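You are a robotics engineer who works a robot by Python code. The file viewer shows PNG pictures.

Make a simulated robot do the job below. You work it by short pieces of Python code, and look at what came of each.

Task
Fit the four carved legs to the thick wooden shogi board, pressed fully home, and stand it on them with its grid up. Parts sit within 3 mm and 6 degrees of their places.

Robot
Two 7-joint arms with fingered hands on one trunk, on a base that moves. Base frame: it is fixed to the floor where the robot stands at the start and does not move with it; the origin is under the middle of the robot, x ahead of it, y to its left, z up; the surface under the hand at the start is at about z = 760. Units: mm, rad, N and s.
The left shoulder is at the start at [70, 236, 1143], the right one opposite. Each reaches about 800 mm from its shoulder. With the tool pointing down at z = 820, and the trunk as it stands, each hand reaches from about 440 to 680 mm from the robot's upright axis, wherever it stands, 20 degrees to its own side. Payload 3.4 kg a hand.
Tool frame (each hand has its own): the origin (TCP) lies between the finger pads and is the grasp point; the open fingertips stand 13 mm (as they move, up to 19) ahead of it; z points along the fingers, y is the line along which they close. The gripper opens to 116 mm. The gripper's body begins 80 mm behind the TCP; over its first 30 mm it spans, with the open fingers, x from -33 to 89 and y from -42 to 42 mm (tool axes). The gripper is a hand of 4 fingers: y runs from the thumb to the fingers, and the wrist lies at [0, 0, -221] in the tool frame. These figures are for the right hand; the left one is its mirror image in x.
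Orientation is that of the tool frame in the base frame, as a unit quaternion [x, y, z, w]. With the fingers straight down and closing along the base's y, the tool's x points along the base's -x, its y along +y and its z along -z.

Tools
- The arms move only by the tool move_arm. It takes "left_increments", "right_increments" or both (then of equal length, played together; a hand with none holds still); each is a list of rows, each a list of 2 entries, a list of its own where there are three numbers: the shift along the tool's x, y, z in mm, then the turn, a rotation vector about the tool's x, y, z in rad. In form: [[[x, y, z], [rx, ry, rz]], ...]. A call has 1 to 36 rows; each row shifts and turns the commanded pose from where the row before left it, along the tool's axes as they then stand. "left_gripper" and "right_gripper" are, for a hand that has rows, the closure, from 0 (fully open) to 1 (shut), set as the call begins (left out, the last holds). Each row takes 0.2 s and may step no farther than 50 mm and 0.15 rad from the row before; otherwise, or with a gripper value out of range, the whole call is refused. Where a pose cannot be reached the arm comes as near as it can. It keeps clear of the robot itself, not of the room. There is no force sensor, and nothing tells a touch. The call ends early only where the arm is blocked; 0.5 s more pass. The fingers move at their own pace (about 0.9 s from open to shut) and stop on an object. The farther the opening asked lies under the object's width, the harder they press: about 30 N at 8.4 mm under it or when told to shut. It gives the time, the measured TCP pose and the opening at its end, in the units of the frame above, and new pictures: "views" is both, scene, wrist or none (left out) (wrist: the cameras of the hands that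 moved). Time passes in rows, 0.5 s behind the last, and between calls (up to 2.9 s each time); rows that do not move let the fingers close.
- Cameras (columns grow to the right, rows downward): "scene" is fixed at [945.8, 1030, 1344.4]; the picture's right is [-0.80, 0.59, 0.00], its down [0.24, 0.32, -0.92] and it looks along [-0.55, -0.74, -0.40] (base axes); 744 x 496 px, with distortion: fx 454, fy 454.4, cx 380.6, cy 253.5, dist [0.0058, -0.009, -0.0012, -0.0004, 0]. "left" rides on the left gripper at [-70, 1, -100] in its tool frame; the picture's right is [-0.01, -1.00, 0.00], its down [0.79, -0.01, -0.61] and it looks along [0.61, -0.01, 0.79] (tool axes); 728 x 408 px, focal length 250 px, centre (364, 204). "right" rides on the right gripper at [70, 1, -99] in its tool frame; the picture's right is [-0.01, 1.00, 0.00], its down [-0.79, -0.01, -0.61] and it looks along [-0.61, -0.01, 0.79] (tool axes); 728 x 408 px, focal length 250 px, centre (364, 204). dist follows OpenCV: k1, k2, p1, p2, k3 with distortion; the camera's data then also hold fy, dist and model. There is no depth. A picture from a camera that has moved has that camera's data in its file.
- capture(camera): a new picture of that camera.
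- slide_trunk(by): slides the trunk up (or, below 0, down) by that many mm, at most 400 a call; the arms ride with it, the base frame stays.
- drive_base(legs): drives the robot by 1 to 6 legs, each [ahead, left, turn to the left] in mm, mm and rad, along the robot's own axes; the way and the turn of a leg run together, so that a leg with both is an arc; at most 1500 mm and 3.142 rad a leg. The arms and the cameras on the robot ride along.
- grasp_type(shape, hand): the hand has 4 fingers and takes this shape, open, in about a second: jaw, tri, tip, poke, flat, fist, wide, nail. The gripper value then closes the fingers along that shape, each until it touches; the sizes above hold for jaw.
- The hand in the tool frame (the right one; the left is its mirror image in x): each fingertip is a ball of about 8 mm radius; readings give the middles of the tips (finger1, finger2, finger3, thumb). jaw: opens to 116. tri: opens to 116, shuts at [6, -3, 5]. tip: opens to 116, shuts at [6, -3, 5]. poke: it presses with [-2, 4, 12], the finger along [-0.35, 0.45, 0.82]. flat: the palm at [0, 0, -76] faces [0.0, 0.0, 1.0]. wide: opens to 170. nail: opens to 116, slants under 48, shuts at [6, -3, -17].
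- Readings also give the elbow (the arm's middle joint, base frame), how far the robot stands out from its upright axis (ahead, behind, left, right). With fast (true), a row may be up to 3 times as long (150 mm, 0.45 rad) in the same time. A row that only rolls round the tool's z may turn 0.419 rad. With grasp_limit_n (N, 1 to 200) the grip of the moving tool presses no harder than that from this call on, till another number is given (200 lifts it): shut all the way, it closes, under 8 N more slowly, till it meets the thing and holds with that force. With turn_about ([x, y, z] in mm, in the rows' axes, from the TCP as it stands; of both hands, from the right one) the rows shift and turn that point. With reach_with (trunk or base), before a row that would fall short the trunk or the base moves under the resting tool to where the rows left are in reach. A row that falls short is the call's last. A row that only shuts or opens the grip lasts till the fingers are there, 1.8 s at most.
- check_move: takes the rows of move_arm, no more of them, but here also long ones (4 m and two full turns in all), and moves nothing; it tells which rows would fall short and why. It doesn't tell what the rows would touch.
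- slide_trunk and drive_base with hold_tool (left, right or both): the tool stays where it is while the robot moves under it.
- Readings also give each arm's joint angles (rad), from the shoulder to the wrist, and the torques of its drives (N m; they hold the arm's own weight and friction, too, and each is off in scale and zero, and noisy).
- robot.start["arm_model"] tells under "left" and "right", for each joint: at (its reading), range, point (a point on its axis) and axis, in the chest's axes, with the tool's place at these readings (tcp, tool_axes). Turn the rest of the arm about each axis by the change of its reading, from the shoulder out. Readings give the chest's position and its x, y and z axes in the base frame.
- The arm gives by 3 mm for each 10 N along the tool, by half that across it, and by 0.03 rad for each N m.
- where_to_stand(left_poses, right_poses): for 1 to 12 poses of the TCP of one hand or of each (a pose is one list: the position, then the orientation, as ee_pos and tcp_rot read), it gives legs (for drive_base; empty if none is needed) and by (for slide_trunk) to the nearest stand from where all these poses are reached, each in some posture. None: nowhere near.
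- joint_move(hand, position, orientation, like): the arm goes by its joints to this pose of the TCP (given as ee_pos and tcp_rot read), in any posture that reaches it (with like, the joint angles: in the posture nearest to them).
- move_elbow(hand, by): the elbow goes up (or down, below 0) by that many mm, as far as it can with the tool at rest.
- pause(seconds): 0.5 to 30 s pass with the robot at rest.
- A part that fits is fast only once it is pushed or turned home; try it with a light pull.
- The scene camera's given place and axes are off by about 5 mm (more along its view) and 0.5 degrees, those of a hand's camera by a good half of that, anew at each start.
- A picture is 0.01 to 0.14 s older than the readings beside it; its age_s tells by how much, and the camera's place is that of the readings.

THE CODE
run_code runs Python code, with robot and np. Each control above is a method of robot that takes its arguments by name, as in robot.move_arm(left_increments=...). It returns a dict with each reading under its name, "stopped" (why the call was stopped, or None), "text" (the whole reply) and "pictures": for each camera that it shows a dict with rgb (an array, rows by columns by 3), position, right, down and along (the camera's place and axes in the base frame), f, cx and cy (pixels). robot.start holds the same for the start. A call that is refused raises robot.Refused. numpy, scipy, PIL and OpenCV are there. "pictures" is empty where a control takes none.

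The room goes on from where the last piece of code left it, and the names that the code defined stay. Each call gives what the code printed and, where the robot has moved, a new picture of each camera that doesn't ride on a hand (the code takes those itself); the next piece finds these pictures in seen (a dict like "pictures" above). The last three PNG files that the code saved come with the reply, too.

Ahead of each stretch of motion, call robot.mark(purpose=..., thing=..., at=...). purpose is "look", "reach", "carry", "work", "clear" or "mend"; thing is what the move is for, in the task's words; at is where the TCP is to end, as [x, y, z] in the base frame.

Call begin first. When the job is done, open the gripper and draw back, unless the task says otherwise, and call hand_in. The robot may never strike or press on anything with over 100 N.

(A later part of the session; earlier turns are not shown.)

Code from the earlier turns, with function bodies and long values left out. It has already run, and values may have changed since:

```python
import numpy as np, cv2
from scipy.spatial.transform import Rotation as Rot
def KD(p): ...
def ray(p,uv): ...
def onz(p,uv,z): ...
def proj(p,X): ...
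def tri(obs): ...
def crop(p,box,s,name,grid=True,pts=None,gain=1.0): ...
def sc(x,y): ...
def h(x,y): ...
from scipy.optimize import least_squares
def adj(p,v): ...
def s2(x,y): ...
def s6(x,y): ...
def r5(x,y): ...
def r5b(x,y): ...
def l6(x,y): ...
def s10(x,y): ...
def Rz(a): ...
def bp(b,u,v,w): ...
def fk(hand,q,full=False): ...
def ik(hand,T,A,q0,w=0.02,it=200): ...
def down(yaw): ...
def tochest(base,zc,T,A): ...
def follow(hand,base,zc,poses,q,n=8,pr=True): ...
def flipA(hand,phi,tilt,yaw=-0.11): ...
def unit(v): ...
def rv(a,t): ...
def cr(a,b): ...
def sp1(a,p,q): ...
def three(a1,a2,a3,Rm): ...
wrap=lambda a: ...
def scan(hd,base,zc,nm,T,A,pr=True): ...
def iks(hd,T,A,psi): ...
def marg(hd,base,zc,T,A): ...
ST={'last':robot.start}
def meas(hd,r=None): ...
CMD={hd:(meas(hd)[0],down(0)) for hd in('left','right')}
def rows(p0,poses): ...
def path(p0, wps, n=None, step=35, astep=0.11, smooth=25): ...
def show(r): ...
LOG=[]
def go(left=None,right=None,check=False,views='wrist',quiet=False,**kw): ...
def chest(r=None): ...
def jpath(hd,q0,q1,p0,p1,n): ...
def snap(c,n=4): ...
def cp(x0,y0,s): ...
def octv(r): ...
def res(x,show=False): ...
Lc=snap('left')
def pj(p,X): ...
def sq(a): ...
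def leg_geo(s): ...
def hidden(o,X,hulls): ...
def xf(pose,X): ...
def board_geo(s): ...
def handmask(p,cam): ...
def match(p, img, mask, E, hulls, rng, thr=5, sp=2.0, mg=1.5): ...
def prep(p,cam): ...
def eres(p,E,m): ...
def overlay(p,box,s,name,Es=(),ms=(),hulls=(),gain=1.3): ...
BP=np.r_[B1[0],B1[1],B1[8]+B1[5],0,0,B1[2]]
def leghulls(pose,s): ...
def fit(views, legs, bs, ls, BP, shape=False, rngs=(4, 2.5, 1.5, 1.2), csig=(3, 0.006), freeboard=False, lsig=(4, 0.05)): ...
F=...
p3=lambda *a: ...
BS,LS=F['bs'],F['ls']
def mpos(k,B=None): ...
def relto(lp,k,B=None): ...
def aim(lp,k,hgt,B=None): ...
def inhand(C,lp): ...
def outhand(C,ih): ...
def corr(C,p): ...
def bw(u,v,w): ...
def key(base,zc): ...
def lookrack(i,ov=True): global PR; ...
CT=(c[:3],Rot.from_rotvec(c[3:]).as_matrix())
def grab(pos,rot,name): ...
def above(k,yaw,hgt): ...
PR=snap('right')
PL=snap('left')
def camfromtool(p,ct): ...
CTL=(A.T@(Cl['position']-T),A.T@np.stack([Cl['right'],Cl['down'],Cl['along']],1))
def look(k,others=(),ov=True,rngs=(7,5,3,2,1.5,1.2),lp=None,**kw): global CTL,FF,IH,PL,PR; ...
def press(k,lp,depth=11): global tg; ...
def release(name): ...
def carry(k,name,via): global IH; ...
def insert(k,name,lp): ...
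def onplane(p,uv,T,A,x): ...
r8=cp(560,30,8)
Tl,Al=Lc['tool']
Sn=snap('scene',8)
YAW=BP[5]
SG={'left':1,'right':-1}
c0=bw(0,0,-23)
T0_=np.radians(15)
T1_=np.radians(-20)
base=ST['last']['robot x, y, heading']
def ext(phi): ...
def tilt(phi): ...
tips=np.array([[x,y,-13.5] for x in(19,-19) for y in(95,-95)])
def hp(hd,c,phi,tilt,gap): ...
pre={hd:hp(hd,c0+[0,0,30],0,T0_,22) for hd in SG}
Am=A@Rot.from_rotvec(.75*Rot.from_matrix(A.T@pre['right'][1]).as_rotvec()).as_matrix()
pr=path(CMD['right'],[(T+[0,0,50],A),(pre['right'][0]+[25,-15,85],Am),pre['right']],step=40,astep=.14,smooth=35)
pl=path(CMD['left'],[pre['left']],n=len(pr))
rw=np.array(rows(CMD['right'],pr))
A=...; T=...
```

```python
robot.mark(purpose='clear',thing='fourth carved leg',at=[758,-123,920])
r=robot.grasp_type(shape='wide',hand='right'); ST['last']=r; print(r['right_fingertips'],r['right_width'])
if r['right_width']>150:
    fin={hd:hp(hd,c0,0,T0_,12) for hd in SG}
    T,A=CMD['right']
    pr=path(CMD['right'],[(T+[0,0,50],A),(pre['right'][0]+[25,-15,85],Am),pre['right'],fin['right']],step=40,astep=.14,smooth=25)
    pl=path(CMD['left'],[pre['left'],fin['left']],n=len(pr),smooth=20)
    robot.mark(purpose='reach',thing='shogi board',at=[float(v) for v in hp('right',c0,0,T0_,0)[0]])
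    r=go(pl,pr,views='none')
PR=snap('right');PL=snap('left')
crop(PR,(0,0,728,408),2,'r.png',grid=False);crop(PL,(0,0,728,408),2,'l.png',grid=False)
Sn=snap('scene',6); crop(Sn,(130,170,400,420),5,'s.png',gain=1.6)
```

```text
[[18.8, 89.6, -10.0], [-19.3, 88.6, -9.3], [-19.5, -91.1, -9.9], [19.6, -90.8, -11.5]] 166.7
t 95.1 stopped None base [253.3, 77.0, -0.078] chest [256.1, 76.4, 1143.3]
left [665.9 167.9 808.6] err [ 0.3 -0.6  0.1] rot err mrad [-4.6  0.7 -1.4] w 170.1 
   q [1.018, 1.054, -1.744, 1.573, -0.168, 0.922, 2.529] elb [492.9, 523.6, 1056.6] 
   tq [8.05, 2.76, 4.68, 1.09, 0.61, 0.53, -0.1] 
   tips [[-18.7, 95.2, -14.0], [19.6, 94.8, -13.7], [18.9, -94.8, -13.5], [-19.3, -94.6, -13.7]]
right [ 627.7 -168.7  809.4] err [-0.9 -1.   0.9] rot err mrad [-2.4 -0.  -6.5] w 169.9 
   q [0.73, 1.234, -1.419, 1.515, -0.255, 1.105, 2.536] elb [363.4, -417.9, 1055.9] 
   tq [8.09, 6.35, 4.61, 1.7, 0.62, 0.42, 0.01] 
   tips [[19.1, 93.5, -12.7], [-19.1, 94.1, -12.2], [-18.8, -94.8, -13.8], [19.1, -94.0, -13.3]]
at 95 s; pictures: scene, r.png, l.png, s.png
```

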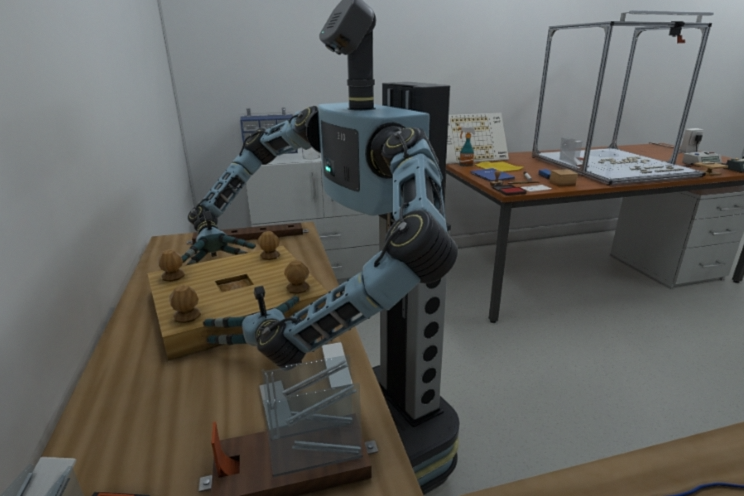

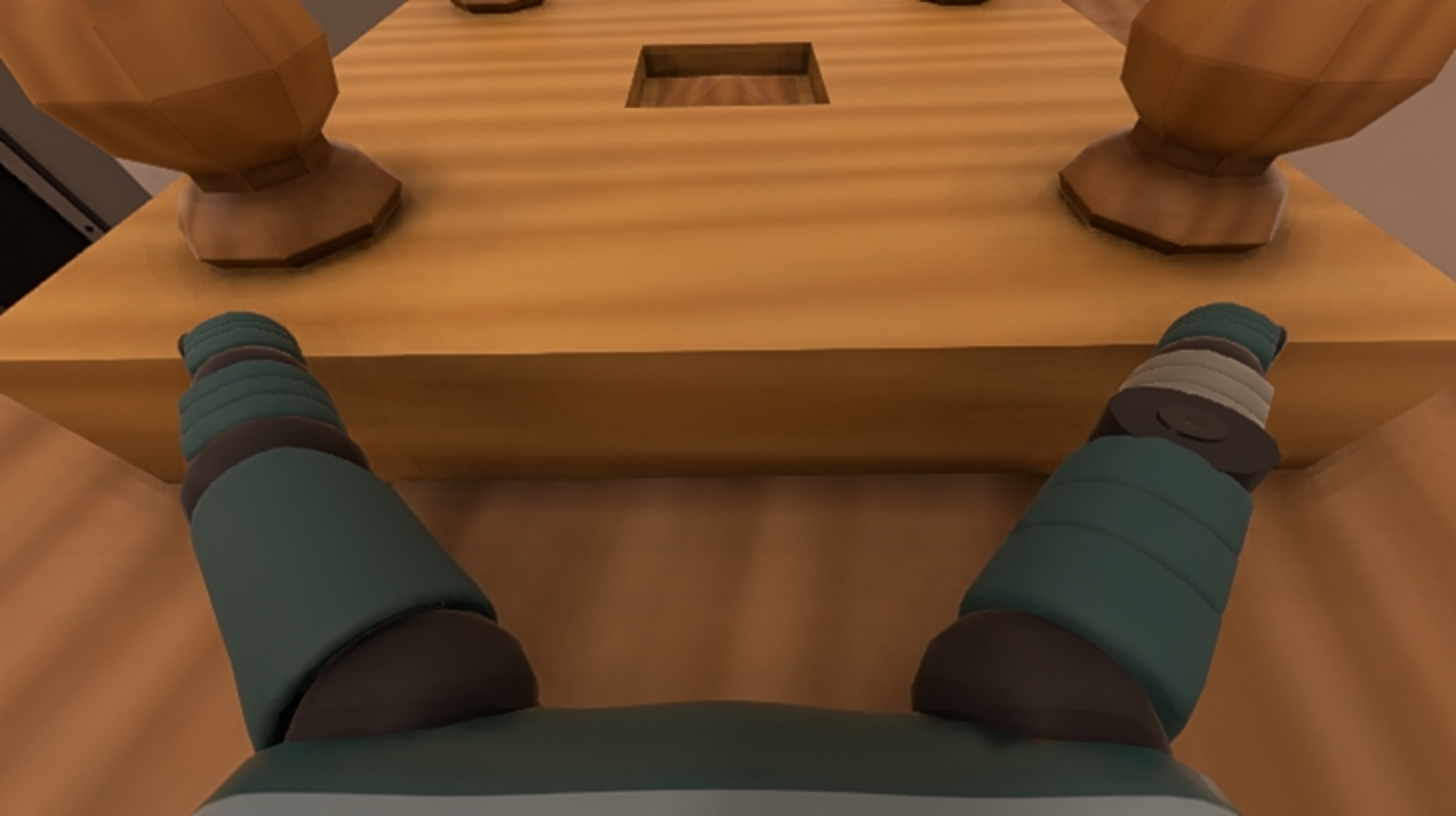

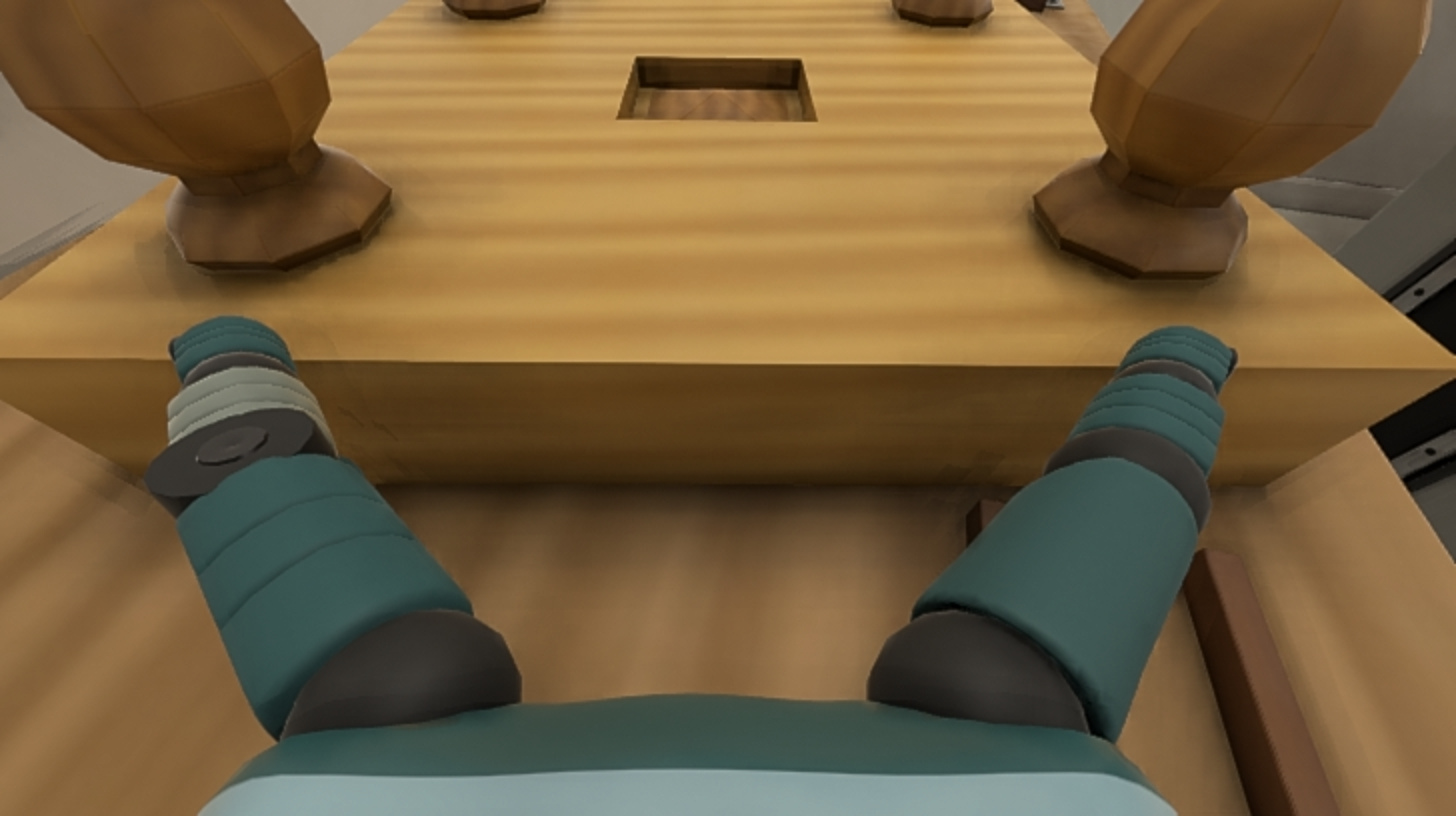

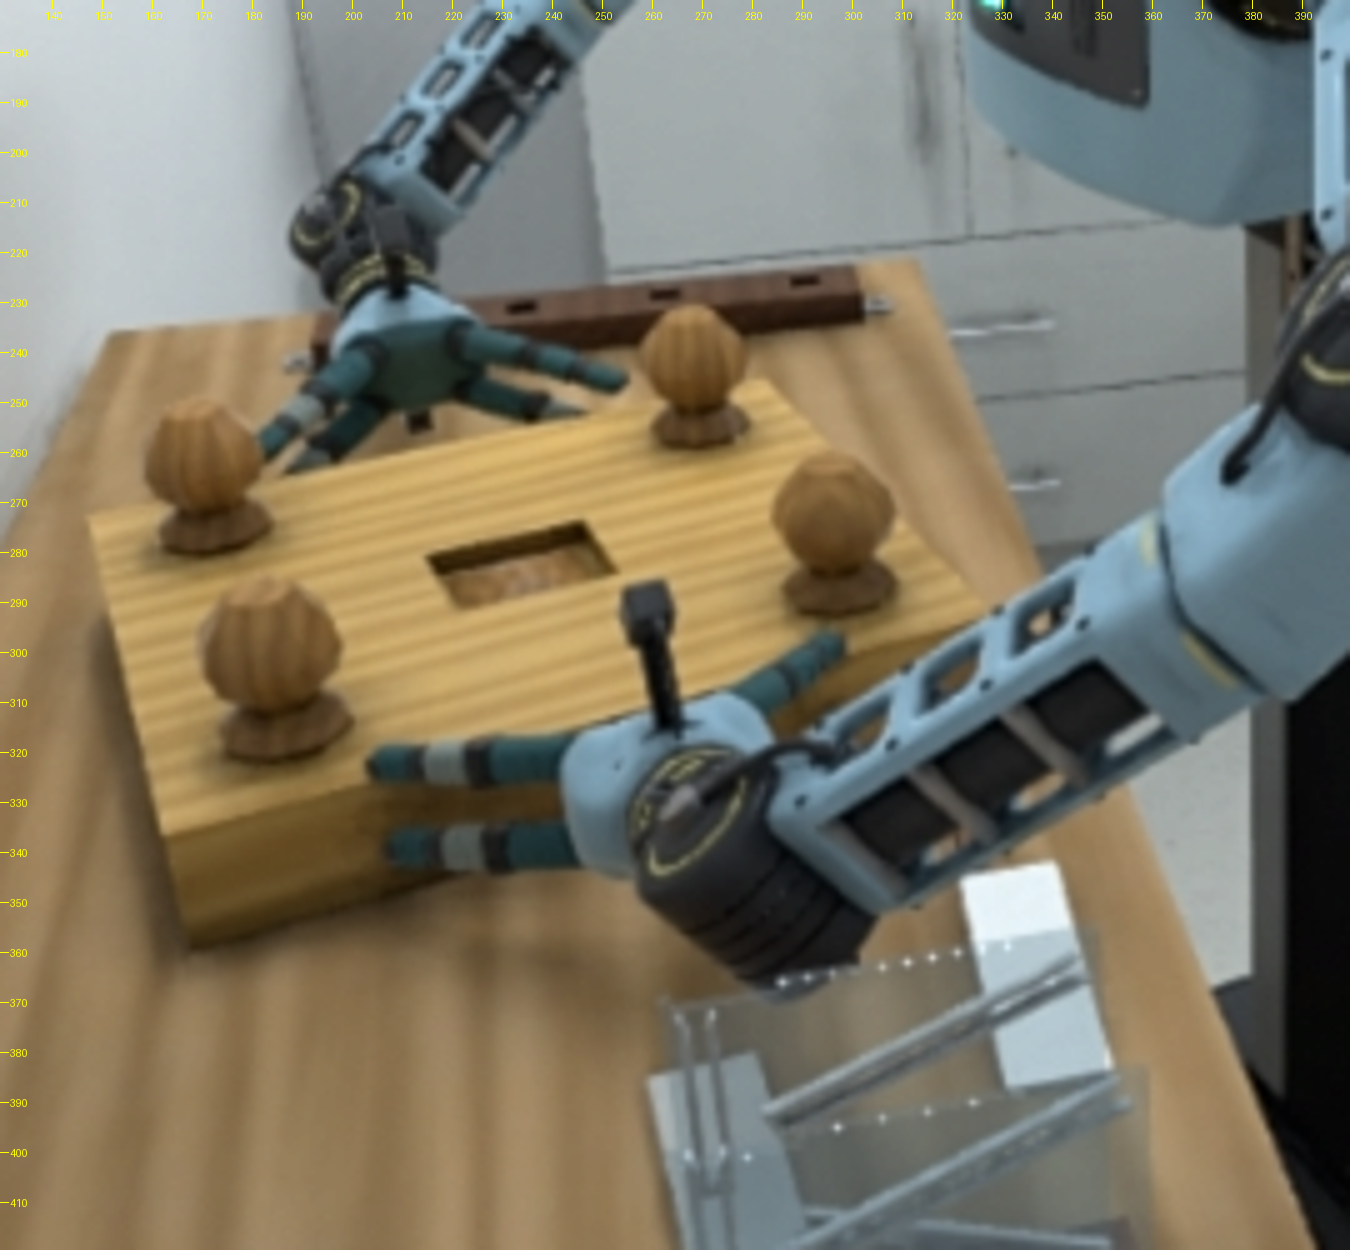

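```python
CTS={'right':CT,'left':CTL}
def cam_in_board(hd,TA,Bpose):
    # camera for the board in its start pose, given tool pose and the board's present pose (R,t)
    Rb0=Rot.from_rotvec(BP[3:]).as_matrix(); M=Rb0@Bpose[0].T
    return (BP[:3]+M@(TA[0]-Bpose[1]),M@TA[1])
LFIX=[np.r_[mpos(k),0,0,YAW] for k in('NR','NL','FL','FR')]
REL={}
def pads(hd,guess=None,ov=False,rngs=(6,4,2.5,1.5,1.2)):
    p=prep(snap(hd,3),hd); q=dict(p); q['tool']=guess or REL.get(hd) or meas(hd)
    C=camfromtool(q,CTS[hd])
    F=fit([(C,[0,1,2,3],1)],LFIX,BS,LS,BP,rngs=rngs,csig=(8,.04),lsig=(.15,.002))
    C=F['C'][0]; A=np.stack([C['right'],C['down'],C['along']],1)@CTS[hd][1].T; T=C['position']-A@CTS[hd][0]; REL[hd]=(T,A)
    tp=np.array(ST['last'][hd+'_fingertips'])[[1,2]]; Rb=Rz(YAW)
    nom=np.array([[19*SG[hd],94.5,-13.5],[19*SG[hd],-94.5,-13.5]])
    out=(nom@A.T+T-BP[:3])@Rb; z=Rb.T@A[:,2]
    print(hd,'pads on board',out.ravel(),'tilt %.1f'%np.degrees(np.arcsin(-z[2])),'rms %.2f n %d'%(F['rms'],F['n']),'tips',tp.ravel())
    if ov: overlay(C,(0,0,728,300),2,hd[0]+'.png',[xf(l,leg_geo(LS)[0]) for l in LFIX]+[xf(BP,board_geo(BS))],hulls=sum([leghulls(l,LS) for l in LFIX],[]),gain=1.1)
    return out
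TQ0={hd:np.array(ST['last'][hd+'_joint torques']) for hd in SG}
ERR0={hd:meas(hd)[0]-CMD[hd][0] for hd in SG}
def force(hd):
    r=ST['last']; q=r[hd+'_joint angles']; t,a,pts,axs=fk(hd,q,True); Cx=chest()[1]
    J=np.vstack([np.cross(axs,t-pts).T/1000,axs.T]); w=np.linalg.lstsq(J.T,np.array(r[hd+'_joint torques'])-TQ0[hd],rcond=None)[0]
    Rb=Rz(YAW); print(hd,'force on board',Rb.T@Cx@w[:3],'moment',Rb.T@Cx@w[3:],'gives',Rb.T@(meas(hd)[0]-CMD[hd][0]-ERR0[hd]))
P0={hd:pads(hd,ov=True) for hd in SG}
```

```text
left pads on board [ 96.  184.9 -22.9 -93.  185.5 -23.1] tilt 14.9 rms 0.17 n 1091 tips [ 19.6  94.8 -13.7  18.9 -94.8 -13.5]
right pads on board [  92.4 -189.7  -24.7  -96.6 -188.3  -24.7] tilt 15.2 rms 0.16 n 871 tips [-19.1  94.1 -12.2 -18.8 -94.8 -13.8]
at 95 s; pictures: l.png, r.png
```

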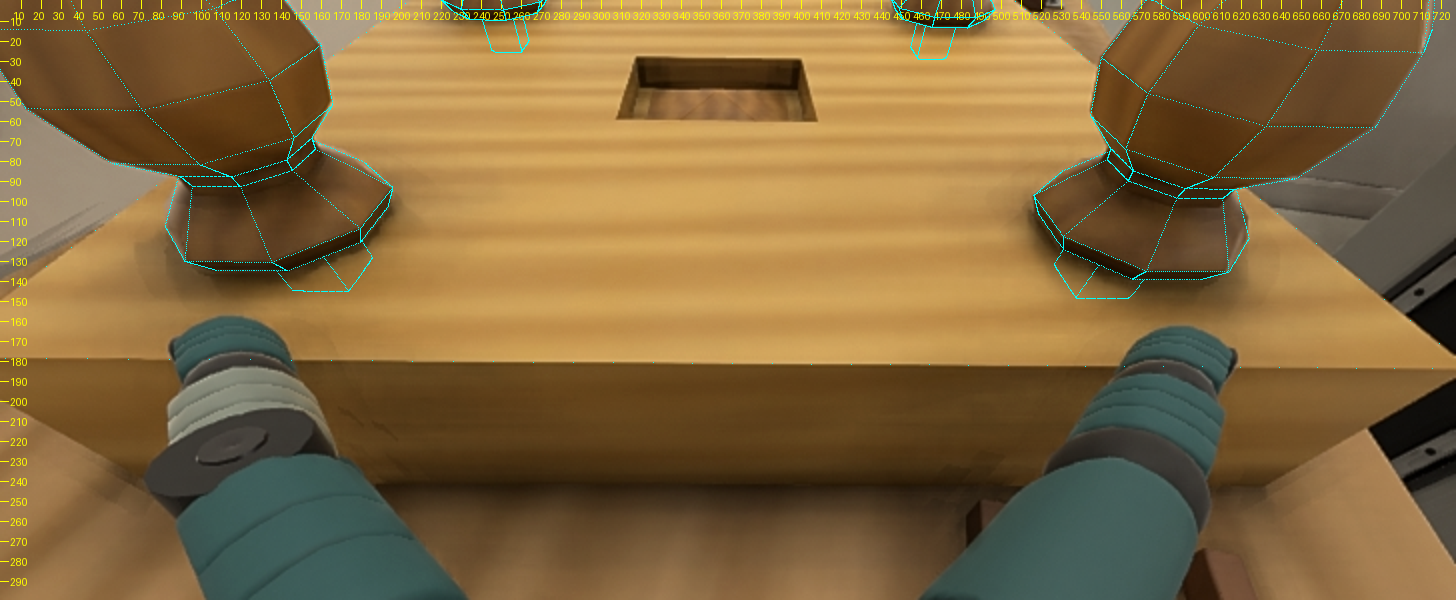

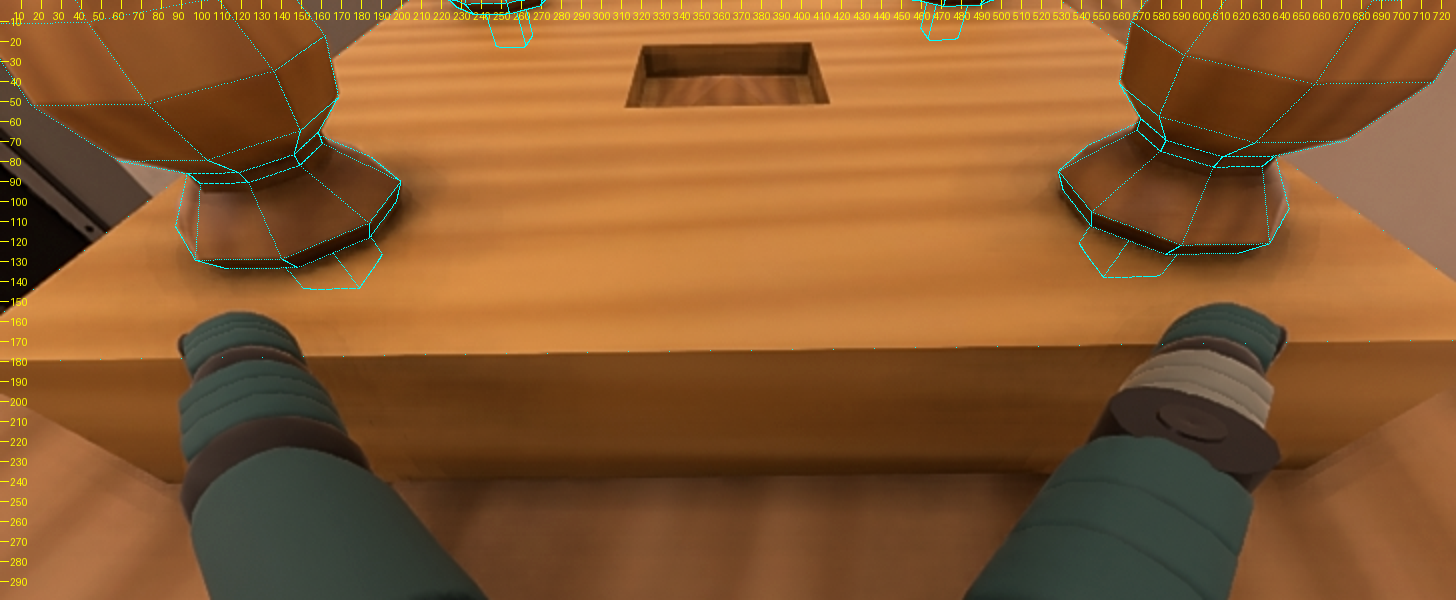

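```python
DC={'left':Rz(YAW)@np.array([-.8,1.7,0]),'right':Rz(YAW)@np.array([1.2,1.7,1.])}
def both(seq,**kw):
    # seq: list of (centre, phi, tilt, gap)
    ps={hd:[hp(hd,np.array(c)+DC[hd],ph,tl,g) for c,ph,tl,g in seq] for hd in SG}
    return go(ps['left'],ps['right'],views='none',quiet=True,**kw)
robot.mark(purpose='reach',thing='shogi board',at=[float(v) for v in hp('right',c0,0,T0_,0)[0]])
r=both([(c0,0,T0_,g) for g in(7,3,0,-3,-6,-9,-12,-14)])
for hd in SG: force(hd); pads(hd,guess=(REL[hd][0]-Rz(YAW)@[0,SG[hd]*(12 if hd=='left' else 16),0],REL[hd][1])); print(r[hd+'_fingertips'],r[hd+'_joint torques'])
```

```text
left force on board [ -4.9 -12.8   5.1] moment [ 0.2 -0.4  1.1] gives [-1.5  6.1  0.4]
left pads on board [ 94.  168.7 -22.5 -95.  168.3 -23.1] tilt 15.6 rms 0.18 n 1183 tips [ 19.6  96.  -15.4  18.5 -96.4 -16.6]
[[-18.7, 95.2, -14.0], [19.6, 96.0, -15.4], [18.5, -96.4, -16.6], [-19.3, -94.6, -13.7]] [8.2, -2.88, 6.14, 6.52, 1.5, 1.39, -0.06]
right force on board [ 0.1 26.1 -3.1] moment [ 0.9 -0.2 -0.5] gives [  1.7 -11.6  -0.5]
right pads on board [  94.6 -172.8  -23.   -94.4 -171.8  -23.2] tilt 16.1 rms 0.17 n 995 tips [-18.9  93.8 -13.7 -19.2 -94.6 -14.9]
[[19.1, 93.5, -12.7], [-18.9, 93.8, -13.7], [-19.2, -94.6, -14.9], [19.1, -94.0, -13.3]] [7.34, -5.93, 4.78, 9.97, 2.0, 0.96, 0.04]
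at 97 s; pictures: scene
```

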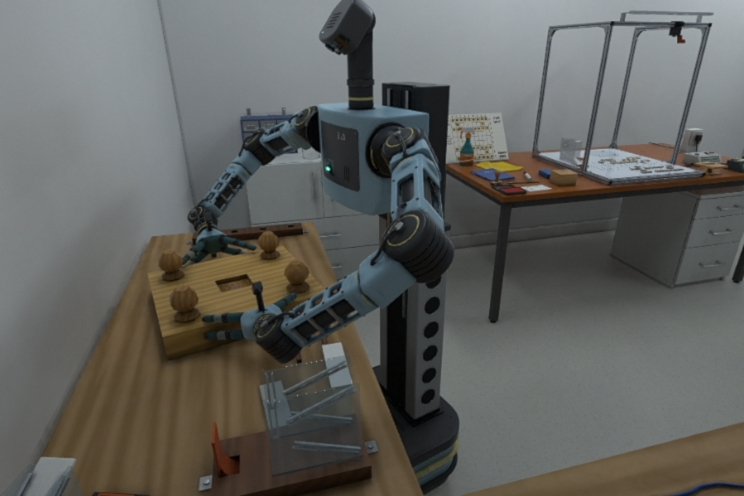

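```python
dl=Rz(YAW)@np.array([0,-3.5,0])
DC={hd:DC[hd]+dl for hd in SG}
robot.mark(purpose='carry',thing='shogi board',at=[float(v) for v in hp('right',[c0[0],c0[1],858.5],-np.pi,T1_,0)[0]])
r=both([(c0,0,T0_,g) for g in(-17.5,-20.5,-23)])
for hd in SG: force(hd); pads(hd); print(r[hd+'_fingertips'],r[hd+'_joint torques'])
```

```text
left force on board [ -7.  -31.1   8.3] moment [ 0.2 -0.6  2.4] gives [-0.1 18.3  0.7]
left pads on board [ 95.9 168.4 -22.8 -93.1 167.2 -23.2] tilt 16.4 rms 0.19 n 1145 tips [ 19.6  96.  -15.4  18.5 -96.4 -16.6]
[[-18.7, 95.2, -14.0], [19.6, 96.0, -15.4], [18.5, -96.4, -16.6], [-19.3, -94.6, -13.7]] [8.71, -10.62, 7.83, 12.54, 3.2, 1.7, 0.01]
right force on board [ 6.7 40.1 -3. ] moment [1.3 0.3 0.5] gives [  2.2 -14.4  -1.2]
right pads on board [  94.1 -171.8  -23.   -94.9 -171.4  -23. ] tilt 16.7 rms 0.17 n 976 tips [-18.5  95.3 -14.3 -19.2 -94.6 -14.9]
[[19.1, 93.5, -12.7], [-18.5, 95.3, -14.3], [-19.2, -94.6, -14.9], [19.1, -94.0, -13.3]] [9.5, -13.21, 6.16, 14.31, 3.44, 1.37, 0.13]
at 98 s; pictures: scene
```

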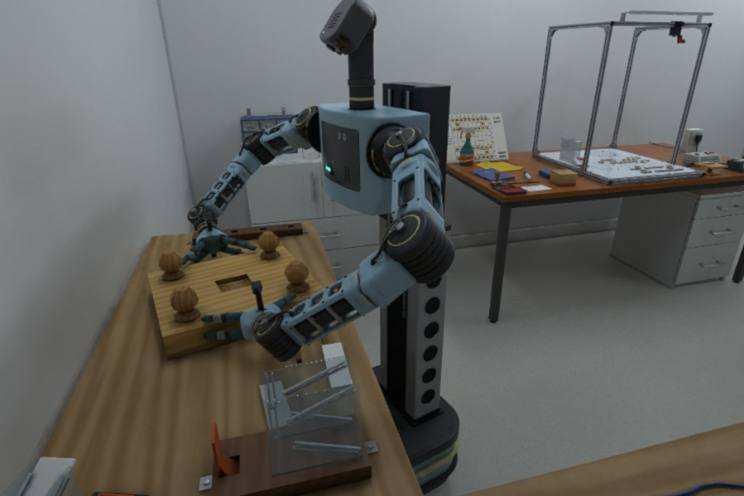

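```python
r=both([(c0+[0,0,z],0,T0_,-23) for z in(2,5,8,11,14,16)])
for hd in SG: force(hd); pads(hd,ov=True); print(r[hd+'_fingertips'],r[hd+'_joint torques'],meas(hd)[0])
Sn=snap('scene',6); crop(Sn,(130,220,350,380),6,'s.png',gain=1.6)
```

```text
left force on board [ -4.2 -29.6  18.8] moment [-1.8 -0.5  2.1] gives [ 2.  17.3 -6. ]
left pads on board [ 90.6 167.1 -19.3 -98.3 167.7 -23.4] tilt 16.6 rms 0.19 n 740 tips [ 18.6  94.9 -13.9  19.  -95.3 -13.8]
[[-18.7, 95.2, -14.0], [18.6, 94.9, -13.9], [19.0, -95.3, -13.8], [-19.3, -94.6, -13.7]] [12.81, -11.19, 13.09, 14.78, 5.88, 3.44, 0.1] [665.  148.4 818.6]
right force on board [ 4.6 43.8 12.2] moment [1.5 0.2 0.4] gives [  2.1 -18.7  -5.2]
right pads on board [  93.6 -169.9  -20.1  -95.3 -171.5  -22.7] tilt 16.8 rms 0.17 n 723 tips [-19.1  94.1 -14.3 -19.3 -93.9 -14. ]
[[19.1, 93.5, -12.7], [-19.1, 94.1, -14.3], [-19.3, -93.9, -14.0], [19.1, -94.0, -13.3]] [13.6, -15.0, 10.39, 18.81, 5.93, 3.52, 0.17] [ 632.6 -154.7  821.2]
at 100 s; pictures: scene, l.png, r.png, s.png
```

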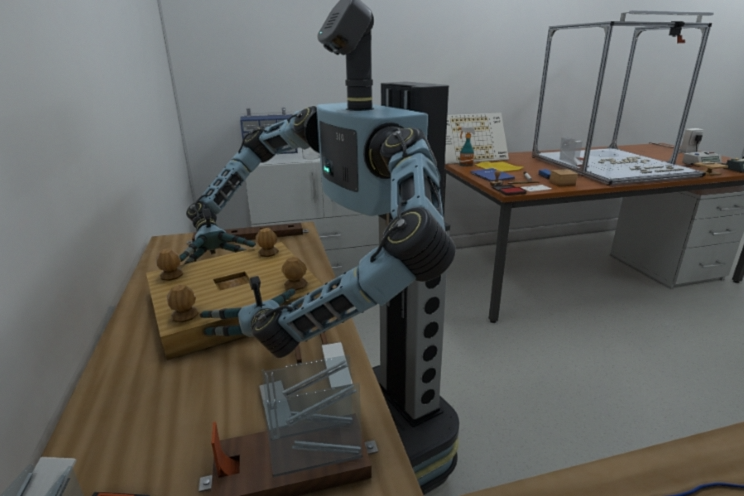

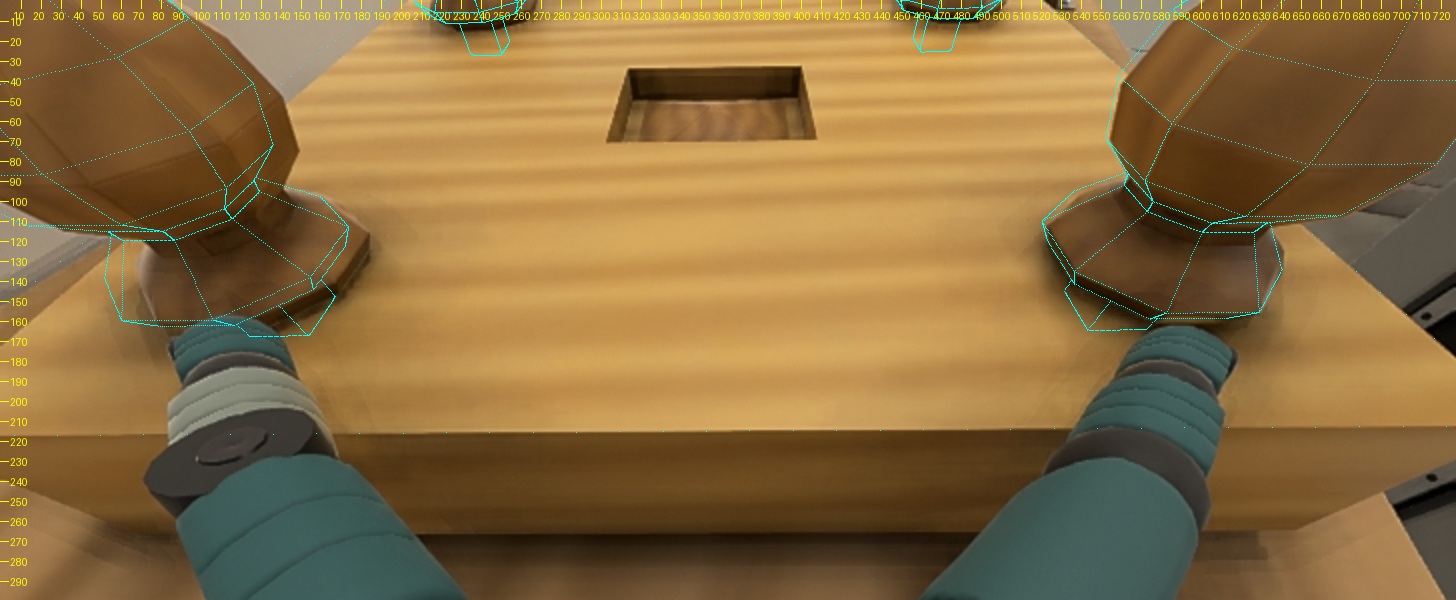

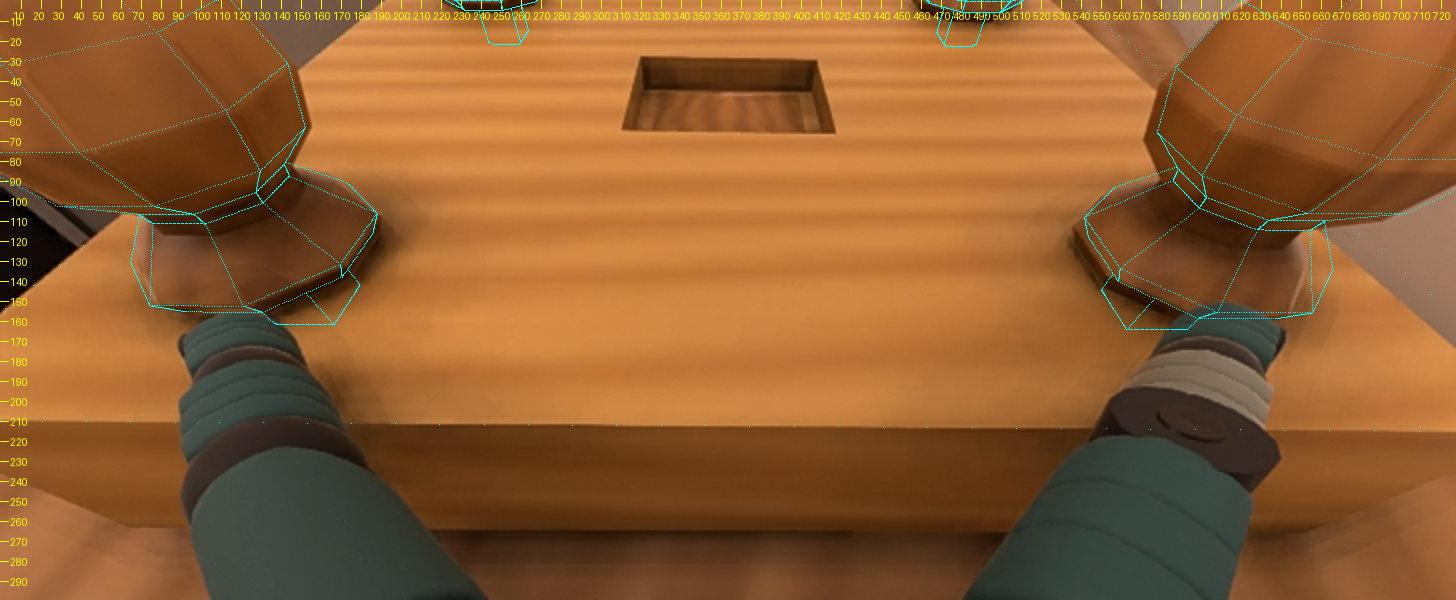

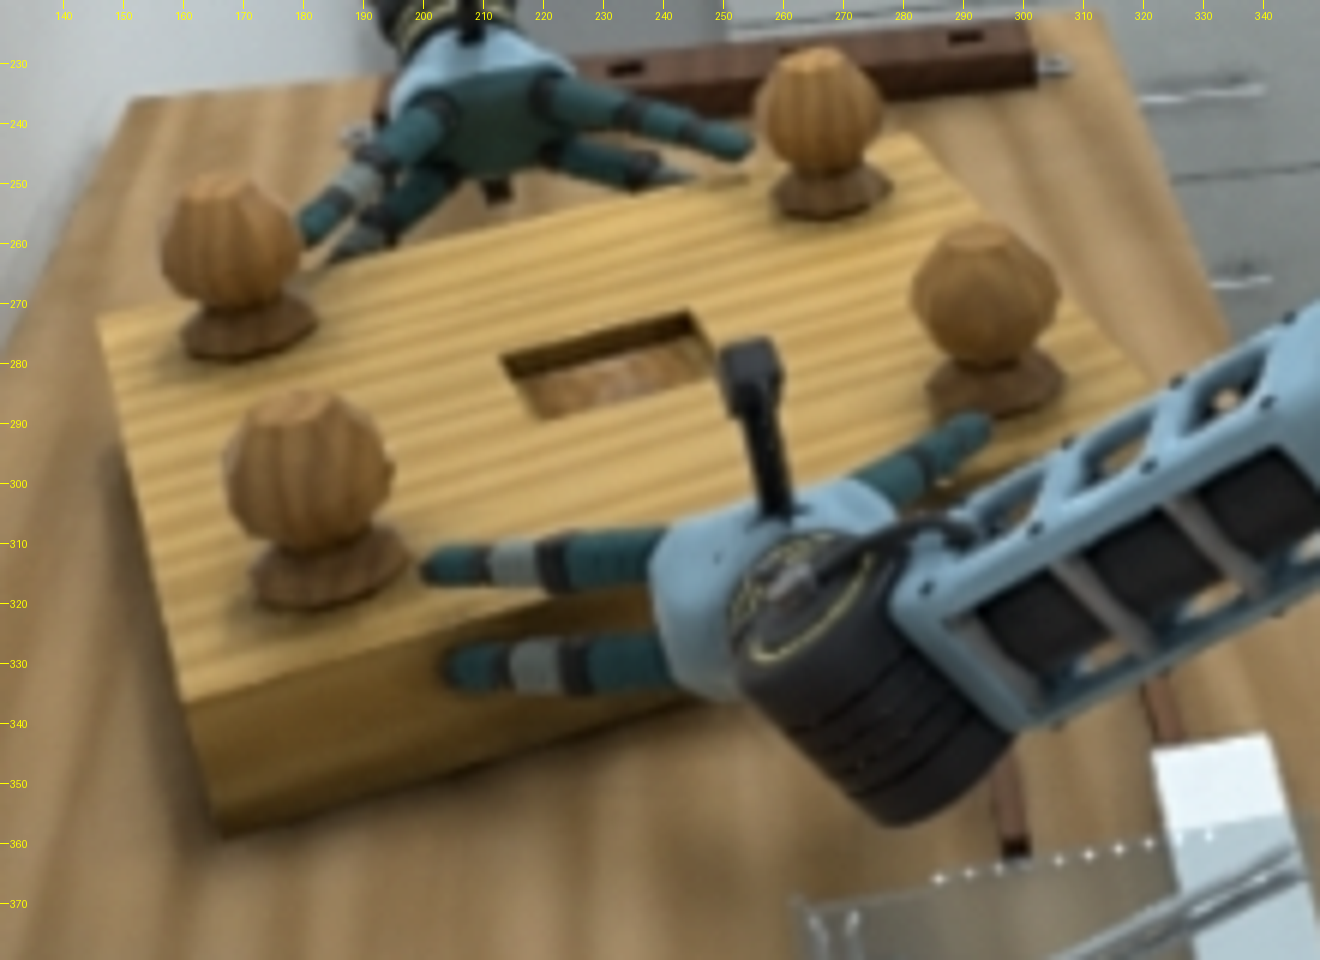

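```python
def pads(hd,guess=None,ov=False,multi=True,pr=True):
    p=prep(snap(hd,3),hd); T0,A0=guess or REL.get(hd) or meas(hd); best=None
    cands=[(0,0)]+([(dz,a) for dz in(0,4,8) for a in(-.05,0,.05) if (dz,a)!=(0,0)] if multi else [])
    for dz,a in cands:
        M=Rz(YAW)@Rot.from_rotvec([0,a,0]).as_matrix()@Rz(-YAW); q=dict(p); q['tool']=(c0+M@(T0-c0)+[0,0,dz],M@A0)
        F=fit([(camfromtool(q,CTS[hd]),[0,1,2,3],1)],LFIX,BS,LS,BP,rngs=(8,5,3,1.5,1.2),csig=(8,.04),lsig=(.15,.002))
        if best is None or F['n']>best['n']: best=F
        if F['n']>(1080 if hd=='left' else 920): break
    F=best; C=F['C'][0]; A=np.stack([C['right'],C['down'],C['along']],1)@CTS[hd][1].T; T=C['position']-A@CTS[hd][0]; REL[hd]=(T,A)
    tp=np.array(ST['last'][hd+'_fingertips'])[[1,2]]; Rb=Rz(YAW)
    nom=np.array([[19*SG[hd],94.5,-13.5],[19*SG[hd],-94.5,-13.5]])
    out=(nom@A.T+T-BP[:3])@Rb; z=Rb.T@A[:,2]
    if pr: print(hd,'pads on board',out.ravel(),'tilt %.1f'%np.degrees(np.arcsin(-z[2])),'rms %.2f n %d'%(F['rms'],F['n']),'tips',tp.ravel())
    if ov: overlay(C,(0,0,728,300),2,hd[0]+'.png',[xf(l,leg_geo(LS)[0]) for l in LFIX]+[xf(BP,board_geo(BS))],hulls=sum([leghulls(l,LS) for l in LFIX],[]),gain=1.1)
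    return out
for hd in SG: pads(hd,ov=True)
def wristM(hd,r):
    q=r[hd+'_joint angles']; t,a,pts,axs=fk(hd,q,True); Cx=chest(r)[1]
    d=np.array(r[hd+'_joint torques'])-TQ0[hd]
    return Rz(YAW).T@Cx@np.linalg.solve(axs[4:],d[4:])
for r in LOG[-4:]:
    for hd in SG:
        T,A=meas(hd,r); p3(hd,'M wrist',wristM(hd,r),'rot err',Rz(YAW).T@Rot.from_matrix(A@CMD[hd][1].T).as_rotvec(),'q',r[hd+'_joint angles'])
    print(r['chest position'],r['chest axes'])
```

```text
left pads on board [ 93.3 169.4 -15.7 -95.6 169.1 -21.3] tilt 16.5 rms 0.18 n 1174 tips [ 18.6  94.9 -13.9  19.  -95.3 -13.8]
right pads on board [  93.3 -172.4  -16.3  -95.6 -172.1  -21.6] tilt 16.7 rms 0.16 n 990 tips [-19.1  94.1 -14.3 -19.3 -93.9 -14. ]
left M wrist [0. 0. 0.] rot err [-0.005  0.    -0.001] q [ 1.018  1.054 -1.744  1.573 -0.168  0.922  2.529]
right M wrist [0. 0. 0.] rot err [-0.002 -0.    -0.007] q [ 0.73   1.234 -1.419  1.515 -0.255  1.105  2.536]
[256.1, 76.4, 1143.3] [[0.997, -0.0776, -0.0021], [0.0776, 0.997, 0.0003], [0.0021, -0.0004, 1.0]]
left M wrist [-1.424  0.053 -0.067] rot err [ 0.01  -0.001  0.005] q [ 1.021  1.038 -1.745  1.607 -0.178  0.862  2.548]
right M wrist [ 1.624 -0.09  -0.383] rot err [-0.019  0.001 -0.003] q [ 0.745  1.222 -1.421  1.56  -0.284  1.042  2.574]
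[255.6, 74.6, 1143.2] [[0.997, -0.0779, -0.0019], [0.0779, 0.997, 0.0017], [0.0018, -0.0019, 1.0]]
left M wrist [-3.478 -0.161  0.845] rot err [ 0.023 -0.003  0.009] q [ 1.033  1.037 -1.752  1.621 -0.192  0.838  2.566]
right M wrist [ 3.215 -0.14  -0.883] rot err [-0.031  0.001 -0.001] q [ 0.75   1.223 -1.424  1.562 -0.295  1.042  2.583]
[254.4, 77.1, 1142.3] [[0.997, -0.0775, -0.0015], [0.0775, 0.997, -0.0003], [0.0015, 0.0002, 1.0]]
left M wrist [-7.413 -0.096  1.136] rot err [ 0.024  0.002 -0.001] q [ 1.058  1.061 -1.756  1.66  -0.206  0.838  2.594]
right M wrist [ 6.81   0.008 -0.486] rot err [-0.031  0.003 -0.001] q [ 0.761  1.26  -1.417  1.607 -0.297  1.035  2.604]
[259.6, 75.6, 1142.4] [[0.997, -0.0776, -0.0055], [0.0776, 0.997, 0.0007], [0.0054, -0.0011, 1.0]]
at 100 s; pictures: l.png, r.png
```

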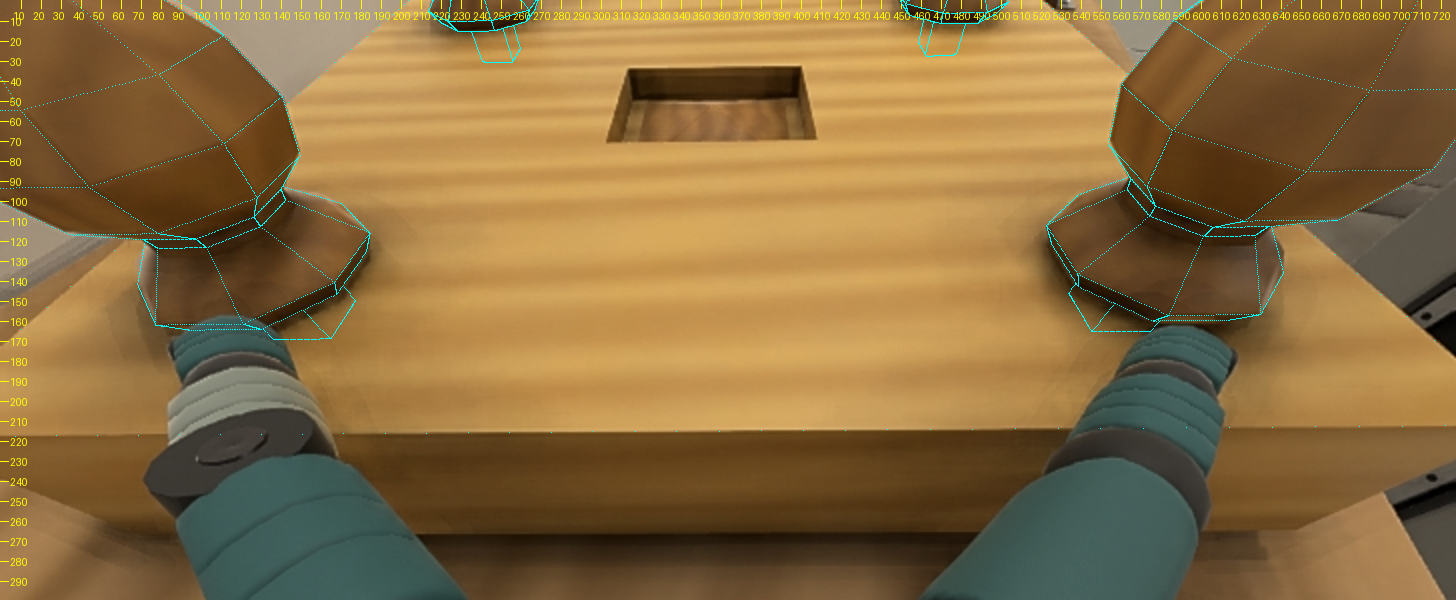

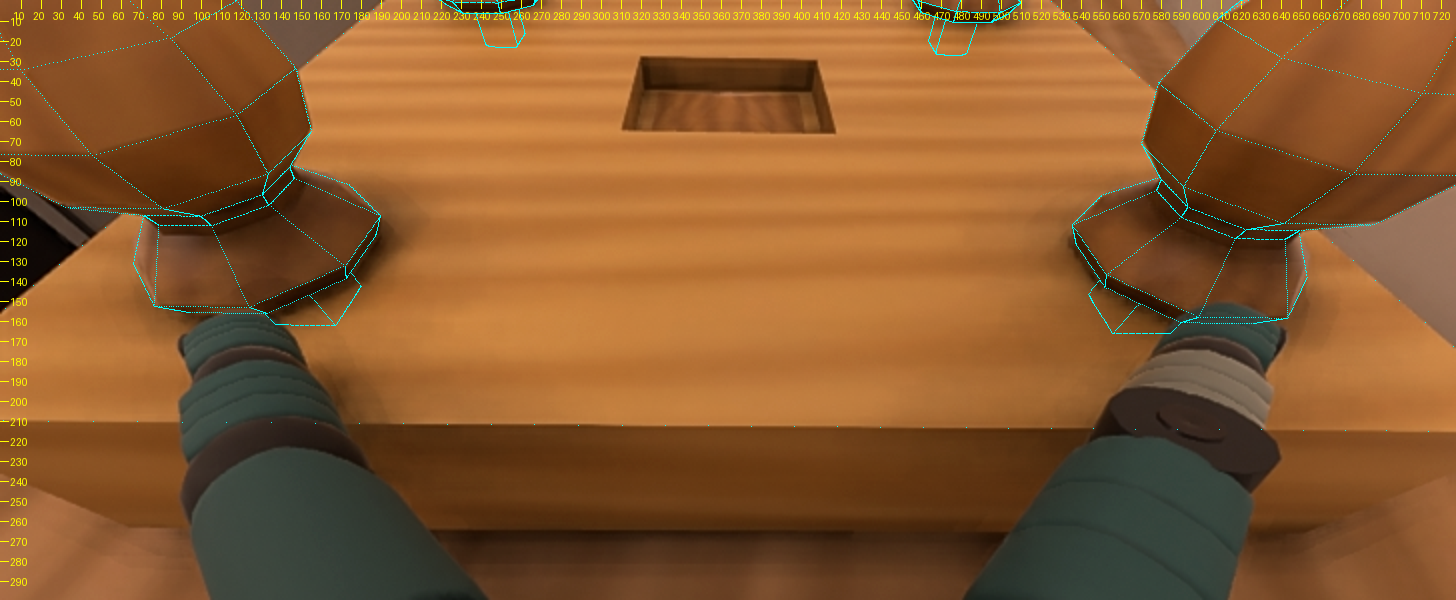

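```python
def Jac(hd,r):
    t,a,pts,axs=fk(hd,r[hd+'_joint angles'],True); M=Rz(YAW).T@chest(r)[1]
    return np.vstack([M@np.cross(axs,t-pts).T/1000,M@axs.T])
for r in LOG[-3:]:
    for hd in SG:
        J=Jac(hd,r); p3(hd,'dtau',np.array(r[hd+'_joint torques'])-TQ0[hd])
r=LOG[-1]
for hd in SG: print(hd); p3(Jac(hd,r))
# equilibrium fit in the lifted state: common Fy, Fz; mirrored Mz; scale errors 10 %, friction 0.6 Nm (0.2 at the wrist)
def model(x,hd):
    s=SG[hd]; Fy,Fz,Mz,Fx=x[:4]; T,A=meas(hd,r); d=Rz(YAW).T@A@np.array([19*s,0,-13.5])/1000+np.array([0,-s*.007,0])
    F_=np.array([s*Fx,-s*Fy,Fz]); M=np.cross(d,F_)+[0,s*x[4],s*Mz-(-1)*Fx*.167]
    return Jac(hd,r).T@np.r_[F_,M]
def rs(x):
    o=[]
    for hd in SG:
        d=np.array(r[hd+'_joint torques'])-TQ0[hd]; o+=list((model(x,hd)-d)/np.hypot(.1*d,[.7,.7,.6,.6,.2,.2,.1]))
    return np.array(o)
f=least_squares(rs,[38,18,.8,0,0]); p3(f.x,np.sqrt(np.diag(np.linalg.inv(f.jac.T@f.jac))),f.fun)
```

```text
left dtau [ 0.15 -5.64  1.46  5.43  0.89  0.86  0.04]
right dtau [ -0.75 -12.28   0.17   8.27   1.38   0.54   0.03]
left dtau [  0.66 -13.38   3.15  11.45   2.59   1.17   0.11]
right dtau [  1.41 -19.56   1.55  12.61   2.82   0.95   0.12]
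left dtau [  4.76 -13.95   8.41  13.69   5.27   2.91   0.2 ]
right dtau [  5.51 -21.35   5.78  17.11   5.31   3.1    0.16]
left
[[ 0.323  0.101  0.315 -0.289  0.086 -0.189  0.   ]
 [ 0.011  0.448 -0.048 -0.309 -0.04  -0.032 -0.   ]
 [ 0.328 -0.066  0.342  0.206  0.135  0.111  0.   ]
 [ 0.032  0.493 -0.396 -0.627 -0.632 -0.521  0.003]
 [-1.     0.016 -0.886  0.069  0.536  0.24   0.96 ]
 [ 0.001  0.87   0.241 -0.776  0.559 -0.819  0.279]]
right
[[ 0.321  0.039  0.314 -0.225  0.098 -0.19  -0.   ]
 [ 0.01  -0.453  0.006  0.333  0.047  0.033  0.   ]
 [ 0.321 -0.025  0.313  0.188  0.156  0.109  0.   ]
 [ 0.032 -0.726  0.24   0.619  0.739  0.514  0.002]
 [-1.    -0.024 -0.945 -0.027  0.36   0.247  0.957]
 [ 0.001 -0.687 -0.221  0.785 -0.57   0.822 -0.289]]
[37.42  17.881  0.638  0.689  0.016] [2.239 1.201 0.193 0.617 0.074] [ 1.077 -2.195  0.024  0.662 -1.218 -0.865  0.123  0.461  1.803  0.049 -0.731 -0.477 -0.134 -0.095]
at 100 s; pictures: none, as the robot has not moved
```

```python
TOE=[0.0]
def hp2(hd,c,phi,tl,gap,toe):
    s=SG[hd]; A=Rz(-s*toe)@flipA(hd,phi,-tl,YAW); Pc=np.array(c)+DC[hd]+Rz(YAW)@np.array([0,s*(BS[1]+8+gap),0])
    return Pc-A@np.array([19.*s,0,-13.5]),A
def both(seq,**kw):
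    ps={hd:[hp2(hd,*e) for e in seq] for hd in SG}
    return go(ps['left'],ps['right'],views='none',quiet=True,**kw)
def eq(lifted=True):
    global r
    r=ST['last']; f=least_squares(rs,[38,18,.8,0,0]); p3('Fy Fz Mz Fx My',f.x,'res',np.round(f.fun,1))
robot.mark(purpose='mend',thing='shogi board',at=[float(v) for v in hp('right',c0,0,T0_,0)[0]])
z=lambda v:c0+[0,0,v]
seq=[(z(12),0,T0_,-23,0),(z(8),0,T0_,-23,0),(z(4),0,T0_,-22,0),(z(1),0,T0_,-17,0),(z(-1),0,T0_,-10,0),(z(-2),0,T0_,-5,0),(z(-2),0,T0_,-5,0)]
seq+=[(z(-2),0,T0_,g,0.022*(-g-5)/28) for g in(-10,-16,-22,-27,-31,-33)]
r=both(seq)
eq()
for hd in SG: force(hd); pads(hd,guess=(meas(hd)[0]+Rz(YAW)@[0,-2,0],meas(hd)[1])); print(r[hd+'_joint torques'])
```

```text
STOPPED t: 103.4
left_ee_pos: [666.0, 151.1, 805.1]
left_tcp_rot: [0.601, 0.534, -0.443, 0.395]
left_width: 169.4
left_shape: wide
left_fingertips: [[-18.7, 95.2, -14.0], [18.9, 94.0, -13.5], [19.2, -93.0, -12.7], [-19.3, -94.6, -13.7]]
left_joint angles: [1.04, 1.026, -1.756, 1.602, -0.211, 0.85, 2.578]
left_joint torques: [7.53, -2.19, 5.3, 4.66, 1.07, 1.25, -0.18]
left_elbow: [498.2, 515.1, 1054.1]
right_ee_pos: [635.0, -156.0, 807.9]
right_tcp_rot: [0.601, 0.541, 0.437, -0.395]
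right_width: 169.6
right_shape: wide
right_fingertips: [[19.1, 93.5, -12.7], [-18.8, 95.2, -14.6], [-18.8, -93.8, -12.6], [19.1, -94.0, -13.3]]
right_joint angles: [0.759, 1.218, -1.421, 1.55, -0.321, 1.047, 2.604]
right_joint torques: [6.76, -0.99, 4.26, 6.63, 0.99, 1.55, -0.15]
right_elbow: [374.1, -416.8, 1056.9]
left joints allow a turn about the tool's z of: [6.109, -0.873]
right joints allow a turn about the tool's z of: [0.524, -5.934]
trunk travel left (down, up): [-649.0, 291.0]
robot x, y, heading: [253.3, 77.0, -0.076]
stands out: [512.0, 263.0, 523.0, 543.0]
chest position: [255.4, 76.3, 1143.3]
chest axes: [[0.997, -0.0775, -0.0022], [0.0775, 0.997, -0.0001], [0.0022, -0.0001, 1.0]]
stopped in row 13 (right hand): the arm was blocked; the commanded pose is now the measured one
Fy Fz Mz Fx My [12.504 -0.699 -0.449  0.795  0.007] res [ 0.6 -1.2  0.1  0.5 -0.2 -0.8 -0.2  1.4  1.  -0.2 -0.2 -0.5 -0.3 -0.1]
left force on board [-0.5 -9.9 -0.7] moment [-0.6 -0.1 -0.1] gives [ 3.1 30.1 -1.5]
left pads on board [ 96.1 169.4 -25.8 -92.9 170.5 -26.3] tilt 17.1 rms 0.19 n 1045 tips [ 18.9  94.  -13.5  19.2 -93.  -12.7]
[7.53, -2.19, 5.3, 4.66, 1.07, 1.25, -0.18]
right force on board [-0.  13.2 -3.8] moment [ 1.2 -0.1  0.6] gives [  5.1 -29.8  -0.5]
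right pads on board [  95.5 -172.5  -24.6  -93.5 -173.8  -24.8] tilt 17.8 rms 0.19 n 807 tips [-18.8  95.2 -14.6 -18.8 -93.8 -12.6]
[6.76, -0.99, 4.26, 6.63, 0.99, 1.55, -0.15]
at 103 s; pictures: scene
```

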